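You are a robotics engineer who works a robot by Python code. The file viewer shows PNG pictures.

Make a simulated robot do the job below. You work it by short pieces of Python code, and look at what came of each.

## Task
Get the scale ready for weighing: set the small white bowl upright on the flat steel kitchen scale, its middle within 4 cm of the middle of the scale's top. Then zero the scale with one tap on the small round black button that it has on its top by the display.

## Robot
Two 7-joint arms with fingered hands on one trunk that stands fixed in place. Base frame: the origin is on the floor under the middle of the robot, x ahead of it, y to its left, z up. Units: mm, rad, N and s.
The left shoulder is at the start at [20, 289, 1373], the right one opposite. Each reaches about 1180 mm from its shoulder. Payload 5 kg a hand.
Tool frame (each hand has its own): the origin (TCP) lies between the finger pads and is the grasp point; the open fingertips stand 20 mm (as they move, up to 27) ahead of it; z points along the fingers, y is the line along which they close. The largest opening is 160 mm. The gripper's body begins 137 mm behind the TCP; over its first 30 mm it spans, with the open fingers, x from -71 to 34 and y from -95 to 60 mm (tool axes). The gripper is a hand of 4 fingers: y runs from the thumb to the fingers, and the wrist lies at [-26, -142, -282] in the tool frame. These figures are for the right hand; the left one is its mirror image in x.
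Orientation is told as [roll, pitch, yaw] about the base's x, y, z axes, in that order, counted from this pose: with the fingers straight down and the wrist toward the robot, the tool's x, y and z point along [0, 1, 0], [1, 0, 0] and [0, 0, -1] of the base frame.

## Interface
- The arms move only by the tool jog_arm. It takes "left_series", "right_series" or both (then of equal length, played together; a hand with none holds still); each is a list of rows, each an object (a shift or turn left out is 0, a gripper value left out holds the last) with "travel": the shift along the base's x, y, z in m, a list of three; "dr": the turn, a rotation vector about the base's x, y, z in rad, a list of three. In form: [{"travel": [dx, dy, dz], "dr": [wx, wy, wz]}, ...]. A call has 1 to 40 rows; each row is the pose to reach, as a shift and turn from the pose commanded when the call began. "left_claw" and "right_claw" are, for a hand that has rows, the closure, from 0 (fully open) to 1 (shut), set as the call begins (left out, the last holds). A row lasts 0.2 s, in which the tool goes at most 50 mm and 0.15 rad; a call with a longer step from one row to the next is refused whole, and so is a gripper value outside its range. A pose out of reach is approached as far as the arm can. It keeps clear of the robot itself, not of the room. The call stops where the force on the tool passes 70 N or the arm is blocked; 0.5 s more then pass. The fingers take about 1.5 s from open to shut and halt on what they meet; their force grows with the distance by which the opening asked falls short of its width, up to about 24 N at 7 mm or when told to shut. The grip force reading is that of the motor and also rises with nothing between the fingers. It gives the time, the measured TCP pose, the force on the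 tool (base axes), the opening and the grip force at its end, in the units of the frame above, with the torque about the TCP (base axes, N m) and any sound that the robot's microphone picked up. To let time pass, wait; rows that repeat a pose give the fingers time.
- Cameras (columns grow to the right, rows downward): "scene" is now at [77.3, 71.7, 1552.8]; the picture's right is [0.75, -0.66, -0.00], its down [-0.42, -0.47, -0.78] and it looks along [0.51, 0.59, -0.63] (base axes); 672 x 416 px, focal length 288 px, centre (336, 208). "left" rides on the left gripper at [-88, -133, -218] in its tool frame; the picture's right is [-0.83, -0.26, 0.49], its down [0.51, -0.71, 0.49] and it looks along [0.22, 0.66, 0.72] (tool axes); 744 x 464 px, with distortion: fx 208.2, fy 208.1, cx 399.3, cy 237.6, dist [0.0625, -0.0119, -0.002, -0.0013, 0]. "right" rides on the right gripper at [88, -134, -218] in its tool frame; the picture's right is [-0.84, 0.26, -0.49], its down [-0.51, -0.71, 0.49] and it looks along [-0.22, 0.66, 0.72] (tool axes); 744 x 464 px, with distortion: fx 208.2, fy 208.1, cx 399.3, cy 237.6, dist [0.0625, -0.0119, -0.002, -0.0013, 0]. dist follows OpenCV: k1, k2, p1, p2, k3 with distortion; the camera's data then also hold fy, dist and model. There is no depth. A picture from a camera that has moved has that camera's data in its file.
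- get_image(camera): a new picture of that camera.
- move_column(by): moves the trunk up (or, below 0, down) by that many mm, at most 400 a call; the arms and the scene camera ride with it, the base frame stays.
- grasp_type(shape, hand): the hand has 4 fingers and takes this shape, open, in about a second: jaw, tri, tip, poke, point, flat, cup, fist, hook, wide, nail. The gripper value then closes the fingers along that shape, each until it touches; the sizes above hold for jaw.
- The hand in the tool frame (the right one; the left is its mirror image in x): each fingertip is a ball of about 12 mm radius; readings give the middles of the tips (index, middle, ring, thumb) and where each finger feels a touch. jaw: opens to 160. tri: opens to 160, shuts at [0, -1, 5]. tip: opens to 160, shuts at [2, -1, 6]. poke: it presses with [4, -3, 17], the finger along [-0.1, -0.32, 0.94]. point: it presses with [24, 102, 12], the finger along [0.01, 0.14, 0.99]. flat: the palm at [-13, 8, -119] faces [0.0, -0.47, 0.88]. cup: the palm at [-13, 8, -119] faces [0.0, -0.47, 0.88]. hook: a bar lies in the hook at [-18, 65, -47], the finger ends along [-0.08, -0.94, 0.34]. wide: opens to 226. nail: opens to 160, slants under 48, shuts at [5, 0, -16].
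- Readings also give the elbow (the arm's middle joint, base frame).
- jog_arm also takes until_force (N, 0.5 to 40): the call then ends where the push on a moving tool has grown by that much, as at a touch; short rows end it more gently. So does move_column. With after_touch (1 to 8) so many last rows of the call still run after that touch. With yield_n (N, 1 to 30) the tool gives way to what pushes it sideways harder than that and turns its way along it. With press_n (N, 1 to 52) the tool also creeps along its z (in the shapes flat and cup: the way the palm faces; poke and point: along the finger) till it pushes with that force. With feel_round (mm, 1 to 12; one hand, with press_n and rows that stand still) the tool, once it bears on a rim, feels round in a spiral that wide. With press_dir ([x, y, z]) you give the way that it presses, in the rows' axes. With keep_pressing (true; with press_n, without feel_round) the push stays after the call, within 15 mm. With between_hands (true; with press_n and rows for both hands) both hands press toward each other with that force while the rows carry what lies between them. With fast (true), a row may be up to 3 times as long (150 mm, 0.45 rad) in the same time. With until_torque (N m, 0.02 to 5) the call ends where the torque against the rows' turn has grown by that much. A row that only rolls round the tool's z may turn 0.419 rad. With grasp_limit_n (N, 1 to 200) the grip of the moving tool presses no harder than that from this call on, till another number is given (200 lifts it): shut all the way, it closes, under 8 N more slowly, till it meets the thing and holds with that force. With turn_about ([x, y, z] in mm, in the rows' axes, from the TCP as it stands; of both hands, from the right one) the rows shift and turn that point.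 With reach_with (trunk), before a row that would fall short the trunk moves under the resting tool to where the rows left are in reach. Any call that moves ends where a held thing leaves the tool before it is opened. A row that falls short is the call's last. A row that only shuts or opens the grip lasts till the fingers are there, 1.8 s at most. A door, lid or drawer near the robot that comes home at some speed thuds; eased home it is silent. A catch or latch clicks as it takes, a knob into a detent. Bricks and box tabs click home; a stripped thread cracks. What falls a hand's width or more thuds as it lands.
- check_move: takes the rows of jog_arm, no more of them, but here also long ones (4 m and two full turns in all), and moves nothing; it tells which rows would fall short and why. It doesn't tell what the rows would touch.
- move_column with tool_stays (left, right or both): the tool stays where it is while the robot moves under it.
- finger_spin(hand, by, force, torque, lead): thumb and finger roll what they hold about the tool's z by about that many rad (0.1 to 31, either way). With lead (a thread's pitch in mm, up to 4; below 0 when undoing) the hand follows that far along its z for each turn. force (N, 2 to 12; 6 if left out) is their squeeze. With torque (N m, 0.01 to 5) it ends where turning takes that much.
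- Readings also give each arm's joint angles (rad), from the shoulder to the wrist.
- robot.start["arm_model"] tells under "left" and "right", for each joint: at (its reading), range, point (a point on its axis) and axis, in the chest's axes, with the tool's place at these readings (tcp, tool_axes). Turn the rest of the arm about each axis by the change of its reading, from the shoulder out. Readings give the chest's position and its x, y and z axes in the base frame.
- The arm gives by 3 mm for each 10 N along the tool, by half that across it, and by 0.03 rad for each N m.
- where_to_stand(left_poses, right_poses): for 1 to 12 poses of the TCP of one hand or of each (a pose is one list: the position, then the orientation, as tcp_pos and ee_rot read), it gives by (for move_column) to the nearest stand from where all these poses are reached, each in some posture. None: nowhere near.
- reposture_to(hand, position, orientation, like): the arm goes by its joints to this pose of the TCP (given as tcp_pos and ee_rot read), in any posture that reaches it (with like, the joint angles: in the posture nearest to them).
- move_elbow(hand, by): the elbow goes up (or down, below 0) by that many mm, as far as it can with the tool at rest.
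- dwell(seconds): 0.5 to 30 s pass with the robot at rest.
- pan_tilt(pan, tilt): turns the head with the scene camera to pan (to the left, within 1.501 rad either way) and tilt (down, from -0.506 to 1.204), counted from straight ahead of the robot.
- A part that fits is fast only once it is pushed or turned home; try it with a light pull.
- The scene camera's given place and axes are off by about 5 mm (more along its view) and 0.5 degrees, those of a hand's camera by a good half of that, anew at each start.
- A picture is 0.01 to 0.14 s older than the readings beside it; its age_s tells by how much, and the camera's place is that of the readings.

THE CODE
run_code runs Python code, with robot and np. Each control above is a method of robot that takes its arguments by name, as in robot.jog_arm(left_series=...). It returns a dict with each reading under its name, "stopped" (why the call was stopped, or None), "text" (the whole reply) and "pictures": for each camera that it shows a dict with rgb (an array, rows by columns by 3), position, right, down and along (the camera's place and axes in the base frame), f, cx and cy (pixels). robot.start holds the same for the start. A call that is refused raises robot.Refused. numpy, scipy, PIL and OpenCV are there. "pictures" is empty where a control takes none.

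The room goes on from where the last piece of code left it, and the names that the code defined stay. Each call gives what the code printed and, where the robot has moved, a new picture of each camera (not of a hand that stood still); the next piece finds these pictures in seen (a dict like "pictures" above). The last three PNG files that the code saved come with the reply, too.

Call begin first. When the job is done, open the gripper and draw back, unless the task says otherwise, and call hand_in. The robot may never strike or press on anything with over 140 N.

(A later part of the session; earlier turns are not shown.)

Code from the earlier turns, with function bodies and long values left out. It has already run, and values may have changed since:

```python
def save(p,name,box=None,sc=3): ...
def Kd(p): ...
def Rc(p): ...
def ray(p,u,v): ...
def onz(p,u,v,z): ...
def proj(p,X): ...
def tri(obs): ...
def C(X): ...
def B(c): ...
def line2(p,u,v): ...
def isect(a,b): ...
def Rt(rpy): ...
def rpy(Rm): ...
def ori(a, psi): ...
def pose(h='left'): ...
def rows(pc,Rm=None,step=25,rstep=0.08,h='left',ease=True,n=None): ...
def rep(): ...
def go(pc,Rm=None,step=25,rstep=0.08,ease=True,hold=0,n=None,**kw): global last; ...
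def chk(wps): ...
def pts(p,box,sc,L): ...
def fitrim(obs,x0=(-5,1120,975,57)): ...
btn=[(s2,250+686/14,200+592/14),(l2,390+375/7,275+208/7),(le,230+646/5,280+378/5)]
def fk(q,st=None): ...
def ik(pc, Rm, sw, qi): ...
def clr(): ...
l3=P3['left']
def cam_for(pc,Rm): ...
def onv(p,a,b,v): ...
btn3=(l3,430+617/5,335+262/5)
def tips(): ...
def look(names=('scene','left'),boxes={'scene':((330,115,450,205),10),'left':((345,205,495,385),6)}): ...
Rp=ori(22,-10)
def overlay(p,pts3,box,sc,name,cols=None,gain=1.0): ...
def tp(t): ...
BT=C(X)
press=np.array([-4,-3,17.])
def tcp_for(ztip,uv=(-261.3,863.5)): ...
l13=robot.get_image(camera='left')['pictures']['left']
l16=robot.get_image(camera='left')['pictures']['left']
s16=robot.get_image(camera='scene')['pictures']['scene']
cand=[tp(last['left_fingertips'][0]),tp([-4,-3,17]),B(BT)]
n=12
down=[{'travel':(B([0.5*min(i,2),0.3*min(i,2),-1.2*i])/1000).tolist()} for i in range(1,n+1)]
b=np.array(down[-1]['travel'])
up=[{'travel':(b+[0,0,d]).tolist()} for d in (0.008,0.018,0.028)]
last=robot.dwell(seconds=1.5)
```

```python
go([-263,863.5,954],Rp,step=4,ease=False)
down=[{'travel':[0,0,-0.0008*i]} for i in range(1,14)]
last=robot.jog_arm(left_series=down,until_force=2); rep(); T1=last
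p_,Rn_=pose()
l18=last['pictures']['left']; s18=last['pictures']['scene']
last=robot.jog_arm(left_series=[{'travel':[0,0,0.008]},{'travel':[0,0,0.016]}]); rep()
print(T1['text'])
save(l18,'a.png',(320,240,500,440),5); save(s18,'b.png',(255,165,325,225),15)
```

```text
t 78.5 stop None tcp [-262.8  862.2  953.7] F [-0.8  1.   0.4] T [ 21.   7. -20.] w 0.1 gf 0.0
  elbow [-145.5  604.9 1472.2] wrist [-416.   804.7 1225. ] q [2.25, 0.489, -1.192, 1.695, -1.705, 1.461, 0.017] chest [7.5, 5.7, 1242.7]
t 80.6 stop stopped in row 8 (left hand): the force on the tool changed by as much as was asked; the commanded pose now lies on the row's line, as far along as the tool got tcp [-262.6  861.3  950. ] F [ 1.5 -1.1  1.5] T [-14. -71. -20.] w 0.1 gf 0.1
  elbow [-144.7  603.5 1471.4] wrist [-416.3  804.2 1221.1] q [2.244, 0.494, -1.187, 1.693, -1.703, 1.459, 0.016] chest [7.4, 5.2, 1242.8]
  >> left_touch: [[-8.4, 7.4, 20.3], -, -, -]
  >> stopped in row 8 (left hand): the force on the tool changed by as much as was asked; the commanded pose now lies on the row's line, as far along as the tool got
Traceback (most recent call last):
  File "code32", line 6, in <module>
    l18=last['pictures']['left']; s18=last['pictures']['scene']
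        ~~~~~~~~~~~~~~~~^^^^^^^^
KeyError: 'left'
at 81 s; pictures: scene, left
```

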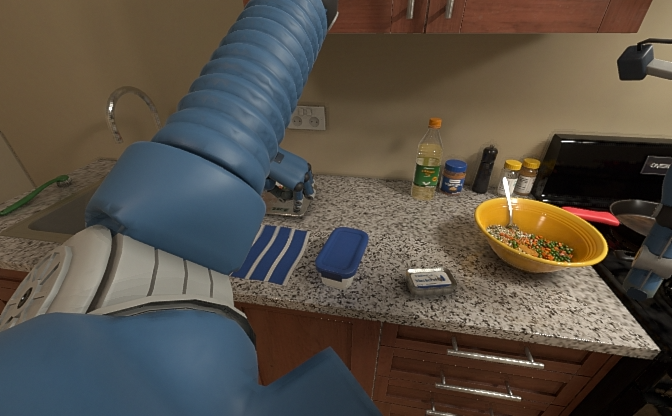

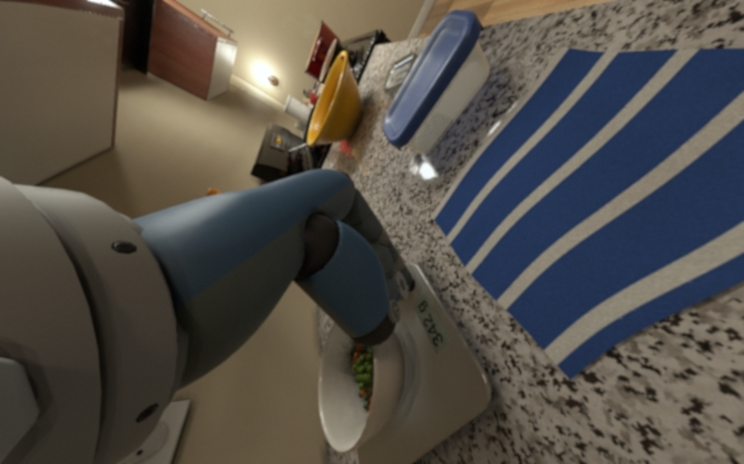

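```python
l18=seen['left']; s18=seen['scene']
last=robot.jog_arm(left_series=[{'travel':[0,0,0.008]},{'travel':[0,0,0.016]}]); rep()
ct=p_+Rn_@np.array([-8.4,7.4,20.3]); print('contact',C(ct))
print('button on z',[ (z,C(onz(l13,370+48.3,240+45.7,z)),C(onz(*btn3,z)),C(onz(*btn[2],z))) for z in (928,930,932)])
overlay(l18,[ct,B(BT)],(385,255,445,315),16,'a.png',gain=1.5)
overlay(s18,[ct,B(BT)],(275,185,315,225),24,'b.png',gain=1.4)
save(l3,'c.png',(535,365,575,405),22)
```

```text
t 81.7 stop None tcp [-262.9  863.5  964.6] F [ 0.3  0.4 -0.4] T [ 14. -42.  20.] w 0.1 gf 0.1
  elbow [-141.7  600.3 1477. ] wrist [-417.4  809.7 1235.9] q [2.258, 0.482, -1.208, 1.684, -1.721, 1.477, 0.033] chest [7.5, 5.7, 1242.7]
contact [-255.4  859.9  928. ]
button on z [(928, array([-261.9,  864.1,  928. ]), array([-262.3,  866.2,  928. ]), array([-260.8,  866.1,  928. ])), (930, array([-263.5,  862.8,  930. ]), array([-262.5,  865.1,  930. ]), array([-260.2,  864.6,  930. ])), (932, array([-265.1,  861.5,  932. ]), array([-262.7,  864. ,  932. ]), array([-259.7,  863.1,  932. ]))]
at 82 s; pictures: scene, left, a.png, b.png, c.png
```

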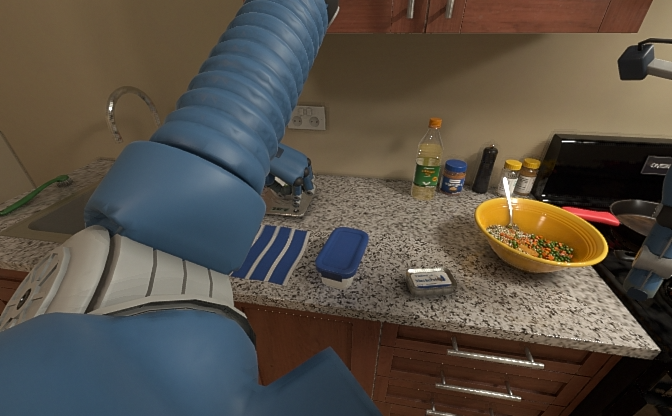

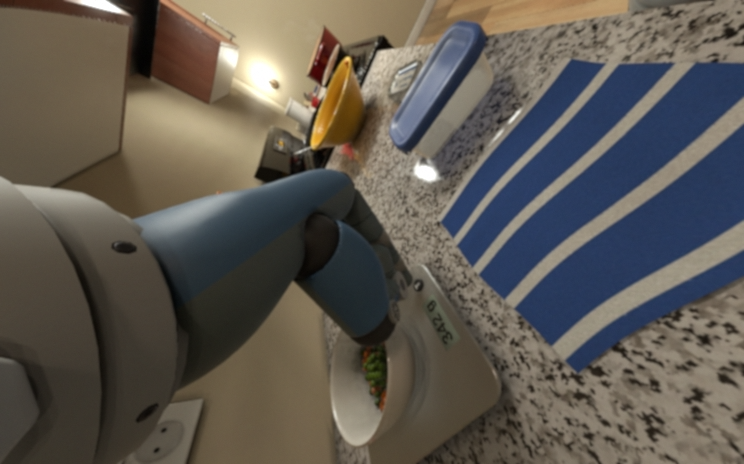

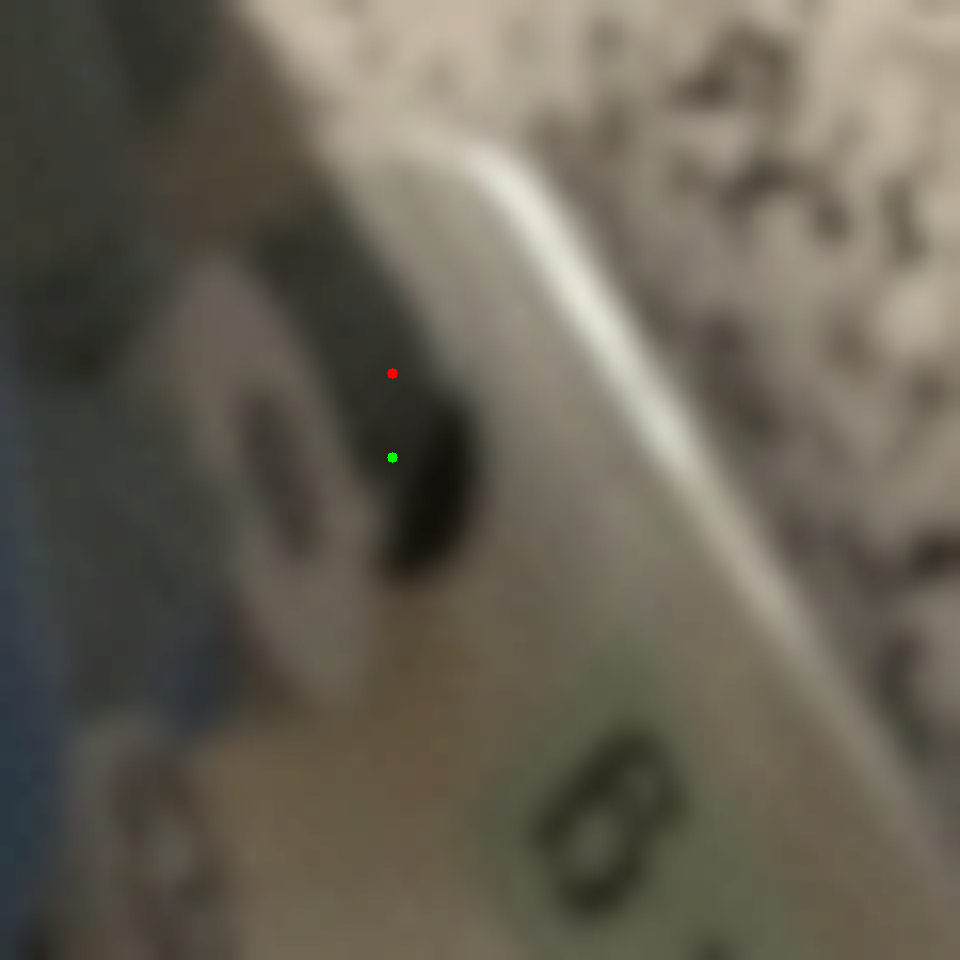

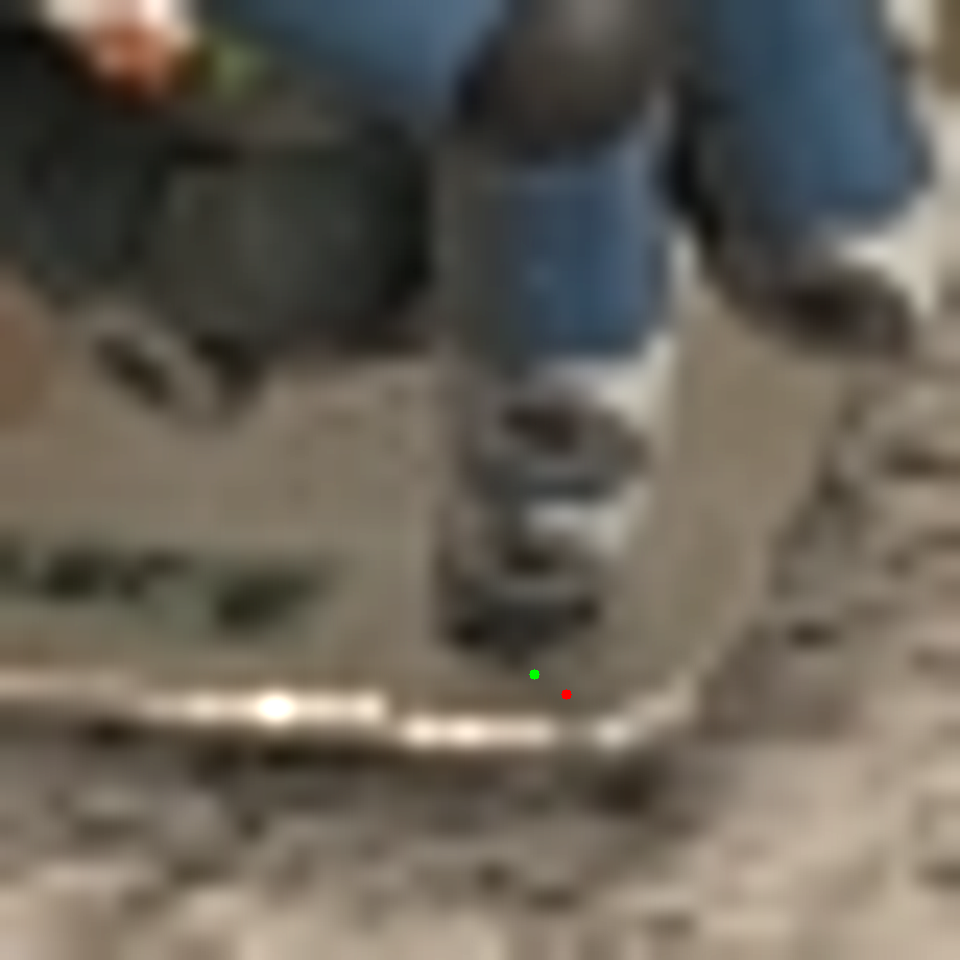

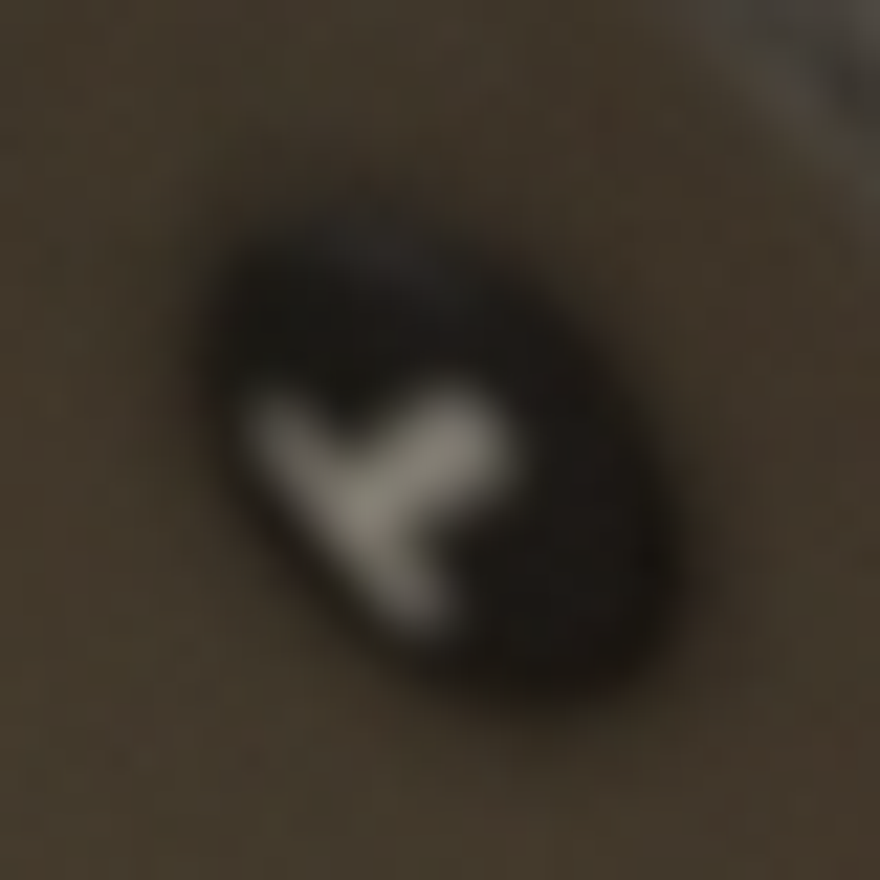

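```python
corner=np.array([-8.4,7.4,20.3])
T=np.array([-262.8,863.8,940])-C(Rp@corner); print(T)
go(T,Rp,step=3,ease=False,hold=2); print('corner',C(tp(corner)))
n=15
down=[{'travel':[0,0,-0.0012*i]} for i in range(1,n+1)]
b=np.array(down[-1]['travel'])
up=[{'travel':(b+[0,0,d]).tolist()} for d in (0.008,0.018,0.028)]
last=robot.jog_arm(left_series=down+up,until_force=5,after_touch=3); rep(); print(last['text'][-420:])
last=robot.dwell(seconds=1.5); rep()
P19=look(names=('left',),boxes={'left':((345,225,545,425),5)})
```

```text
[-270.1  865.3  962. ]
t 82.7 stop None tcp [-269.8  865.1  963. ] F [-1.2  0.4  0.4] T [ -0. -28.  20.] w 0.1 gf 0.0
  elbow [-146.8  602.7 1473.4] wrist [-423.3  809.3 1234.4] q [2.255, 0.496, -1.211, 1.672, -1.721, 1.48, 0.038] chest [7.4, 5.8, 1242.7]
corner [-262.5  863.7  941. ]
t 87.1 stop None tcp [-271.9  864.6  978.6] F [-0.4  0.4  0.3] T [  7. -35. -40.] w 0.1 gf 0.0
  elbow [-146.   596.  1482.4] wrist [-425.4  808.7 1250. ] q [2.271, 0.48, -1.234, 1.674, -1.731, 1.497, 0.052] chest [7.4, 5.8, 1242.7]
  >> a touch in row 14; it went on from row 16
  >> heard: click
.6]]
right_joint angles: [2.562, 0.113, 1.004, 1.831, 1.812, 0.993, -1.595]
right_elbow: [280.8, -312.1, 1607.6]
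left joints allow a turn about the tool's z of: [3.84, -5.934]
a touch in row 14; it went on from row 16
trunk travel left (down, up): [-246.0, 444.0]
chest position: [7.4, 5.8, 1242.7]
chest axes: [[1.0, 0.0, -0.0059], [0.0, 1.0, -0.0045], [0.0059, 0.0045, 1.0]]
head pan, tilt: [0.951, 0.548]
heard: click
t 88.6 stop None tcp [-271.5  864.2  978.2] F [-0.1 -0.1 -0.1] T [14. 28. 20.] w 0.1 gf 0.0
  elbow [-144.4  595.2 1483.4] wrist [-425.1  808.4 1249.6] q [2.271, 0.478, -1.234, 1.676, -1.73, 1.496, 0.051] chest [7.5, 5.7, 1242.7]
at 89 s; pictures: scene, left, a.png
```

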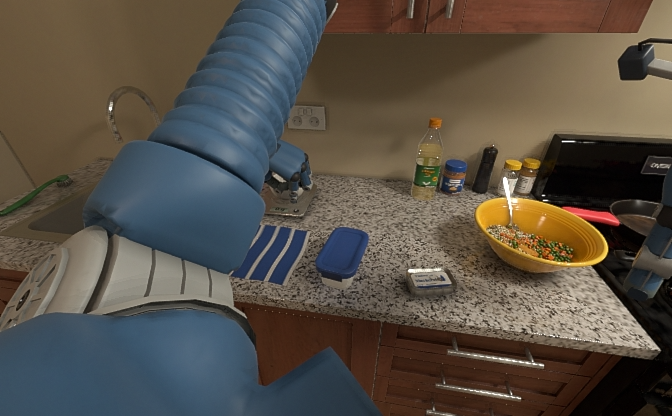

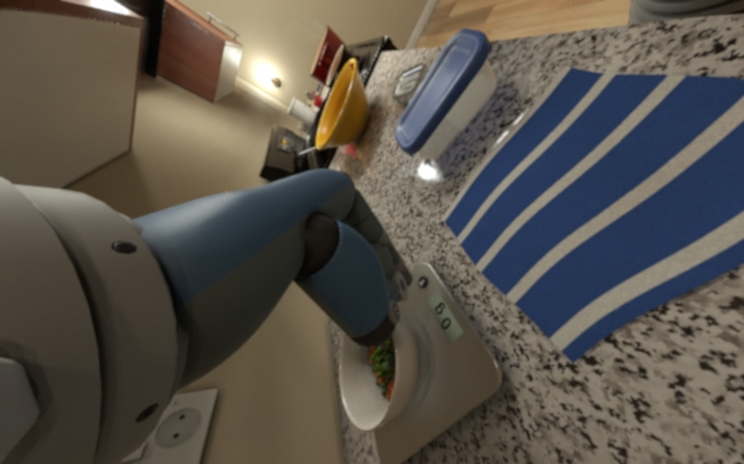

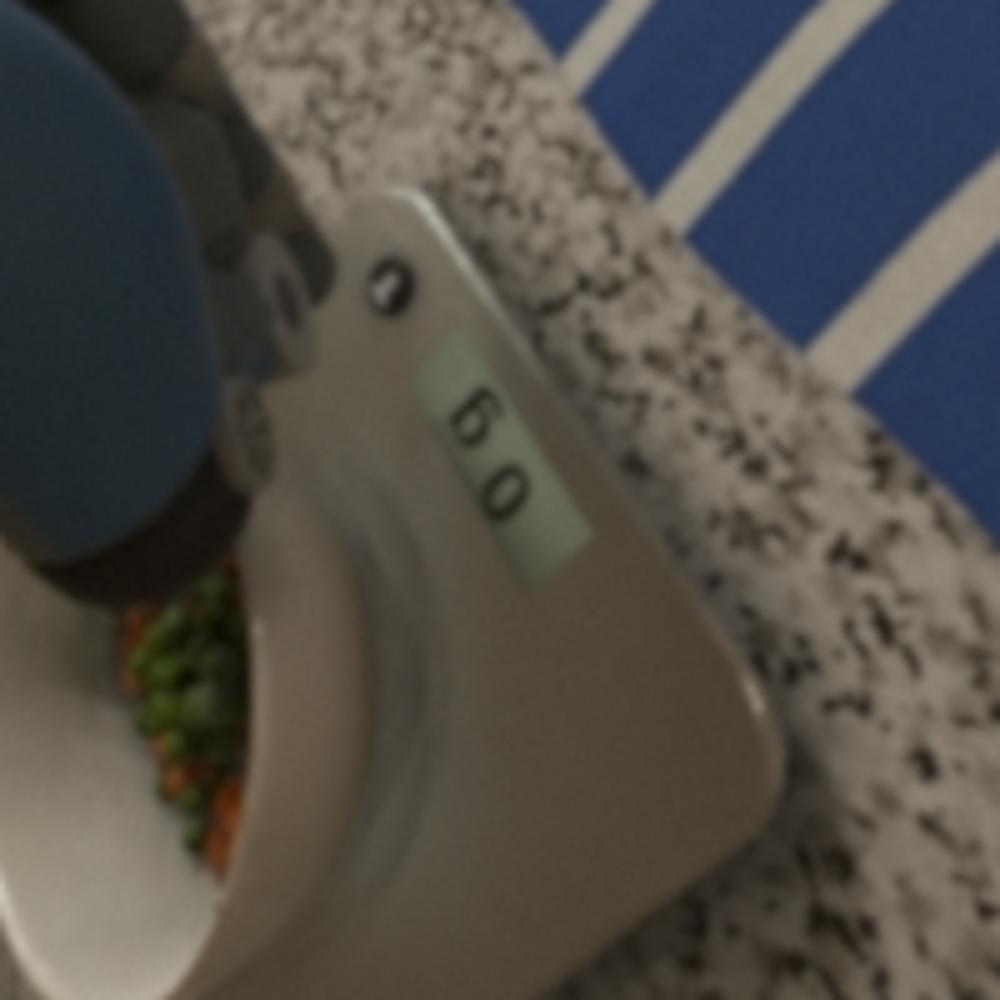

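```python
go([-275,815,1030],None,step=20); clr()
go([-300,700,1130],None,step=30); clr()
last=robot.grasp_type(shape='jaw',hand='left')
last=robot.jog_arm(left_series=[{'travel':[0,0,0]}]*5,left_claw=0.0,grasp_limit_n=200); rep()
last=robot.dwell(seconds=2)
lf=robot.get_image(camera='left')['pictures']['left']; sf=robot.get_image(camera='scene')['pictures']['scene']
save(lf,'a.png',(360,260,520,440),6); save(sf,'b.png',(220,110,560,310),4)
```

```text
t 90.2 stop None tcp [-273.7  813.5 1031.3] F [0.5 0.6 0.1] T [  7.  -7. -40.] w 0.1 gf 0.0
  elbow [-125.2  566.7 1521. ] wrist [-427.2  755.7 1302.3] q [2.358, 0.386, -1.34, 1.817, -1.784, 1.548, 0.009] chest [7.1, 5.2, 1242.7]
  forearm axis to cabinet 171
t 92.3 stop None tcp [-300.3  700.8 1129.8] F [0.1 0.1 0.1] T [42. -0. 20.] w 0.1 gf 0.0
  elbow [-112.4  494.6 1590.9] wrist [-453.8  642.7 1400.8] q [2.512, 0.241, -1.59, 2.012, -1.977, 1.677, -0.07] chest [5.8, 4.4, 1243.3]
  forearm axis to cabinet 242
t 94.4 stop None tcp [-300.4  700.7 1129.7] F [ 0.7  0.7 -0.3] T [ -7.  -7. -10.] w 149.5 gf 0.1
  elbow [-110.7  496.7 1586.6] wrist [-454.2  643.  1400.6] q [2.51, 0.241, -1.59, 2.009, -1.979, 1.679, -0.066] chest [5.9, 4.5, 1243.4]
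at 97 s; pictures: scene, left, a.png, b.png
```

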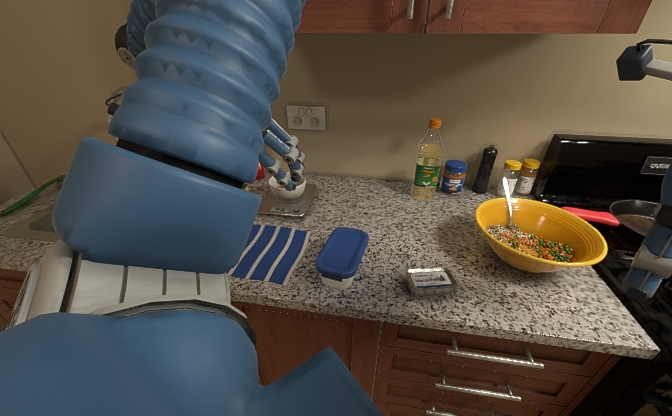

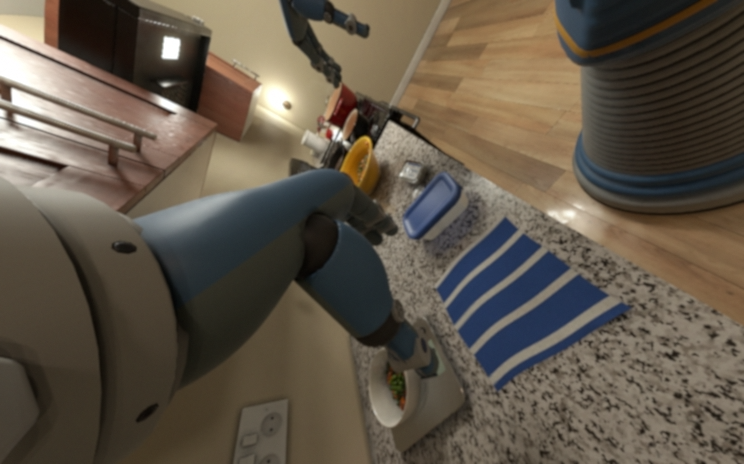

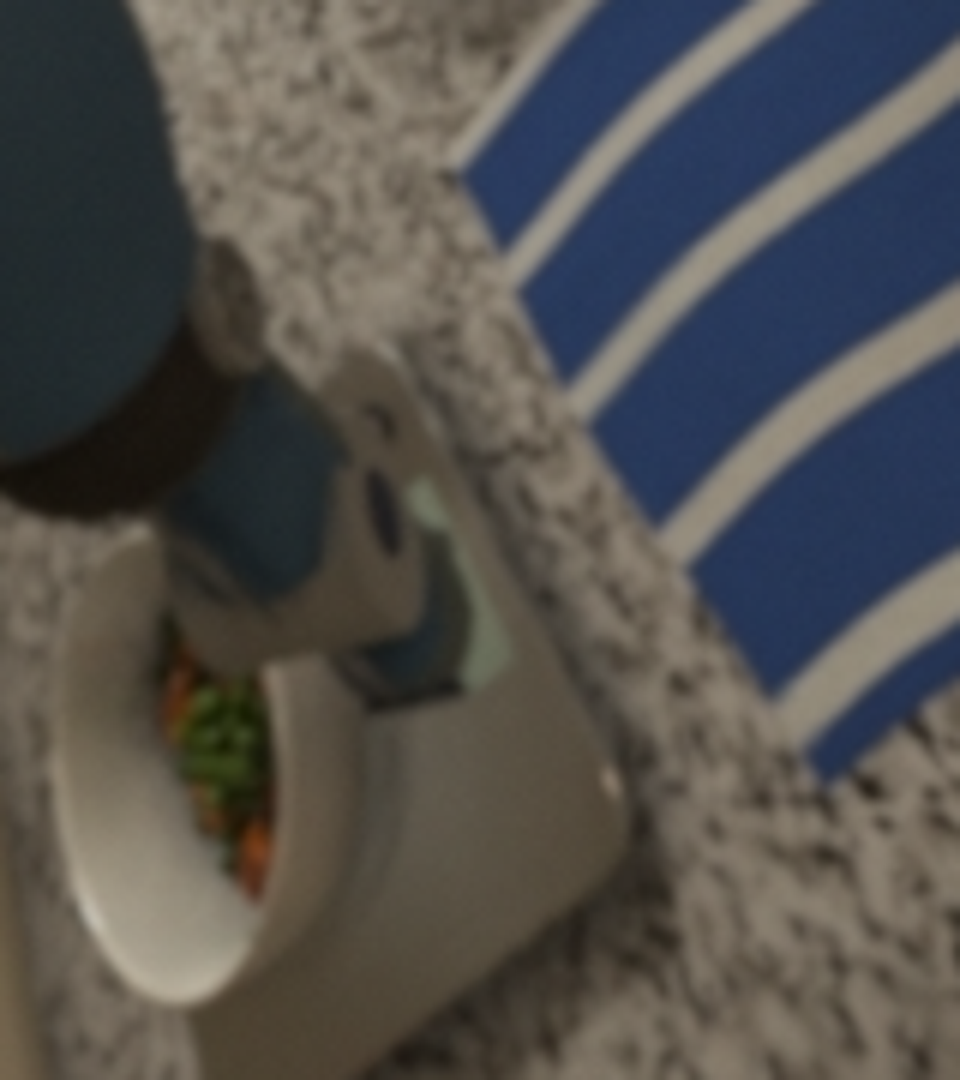

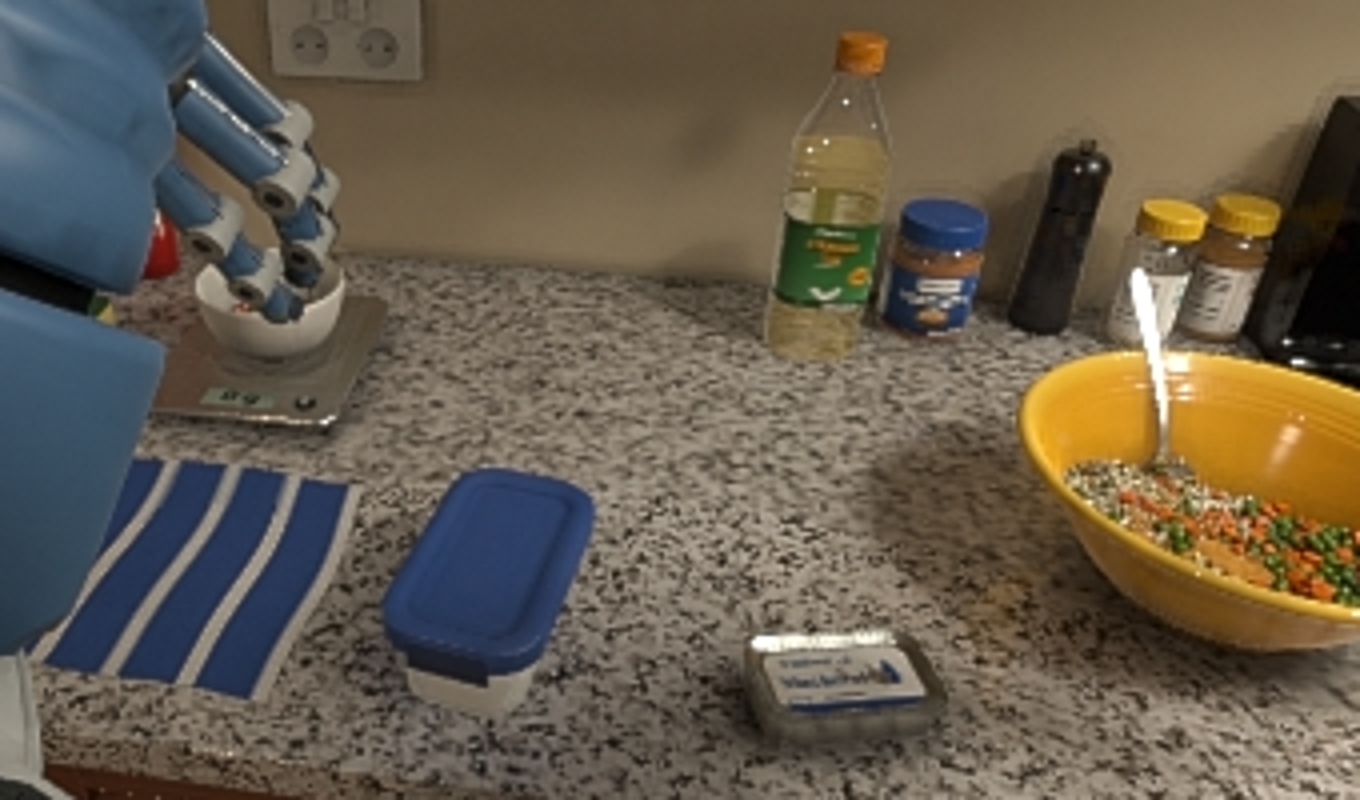

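Request:
hand_in()

```text
Handed in.
```

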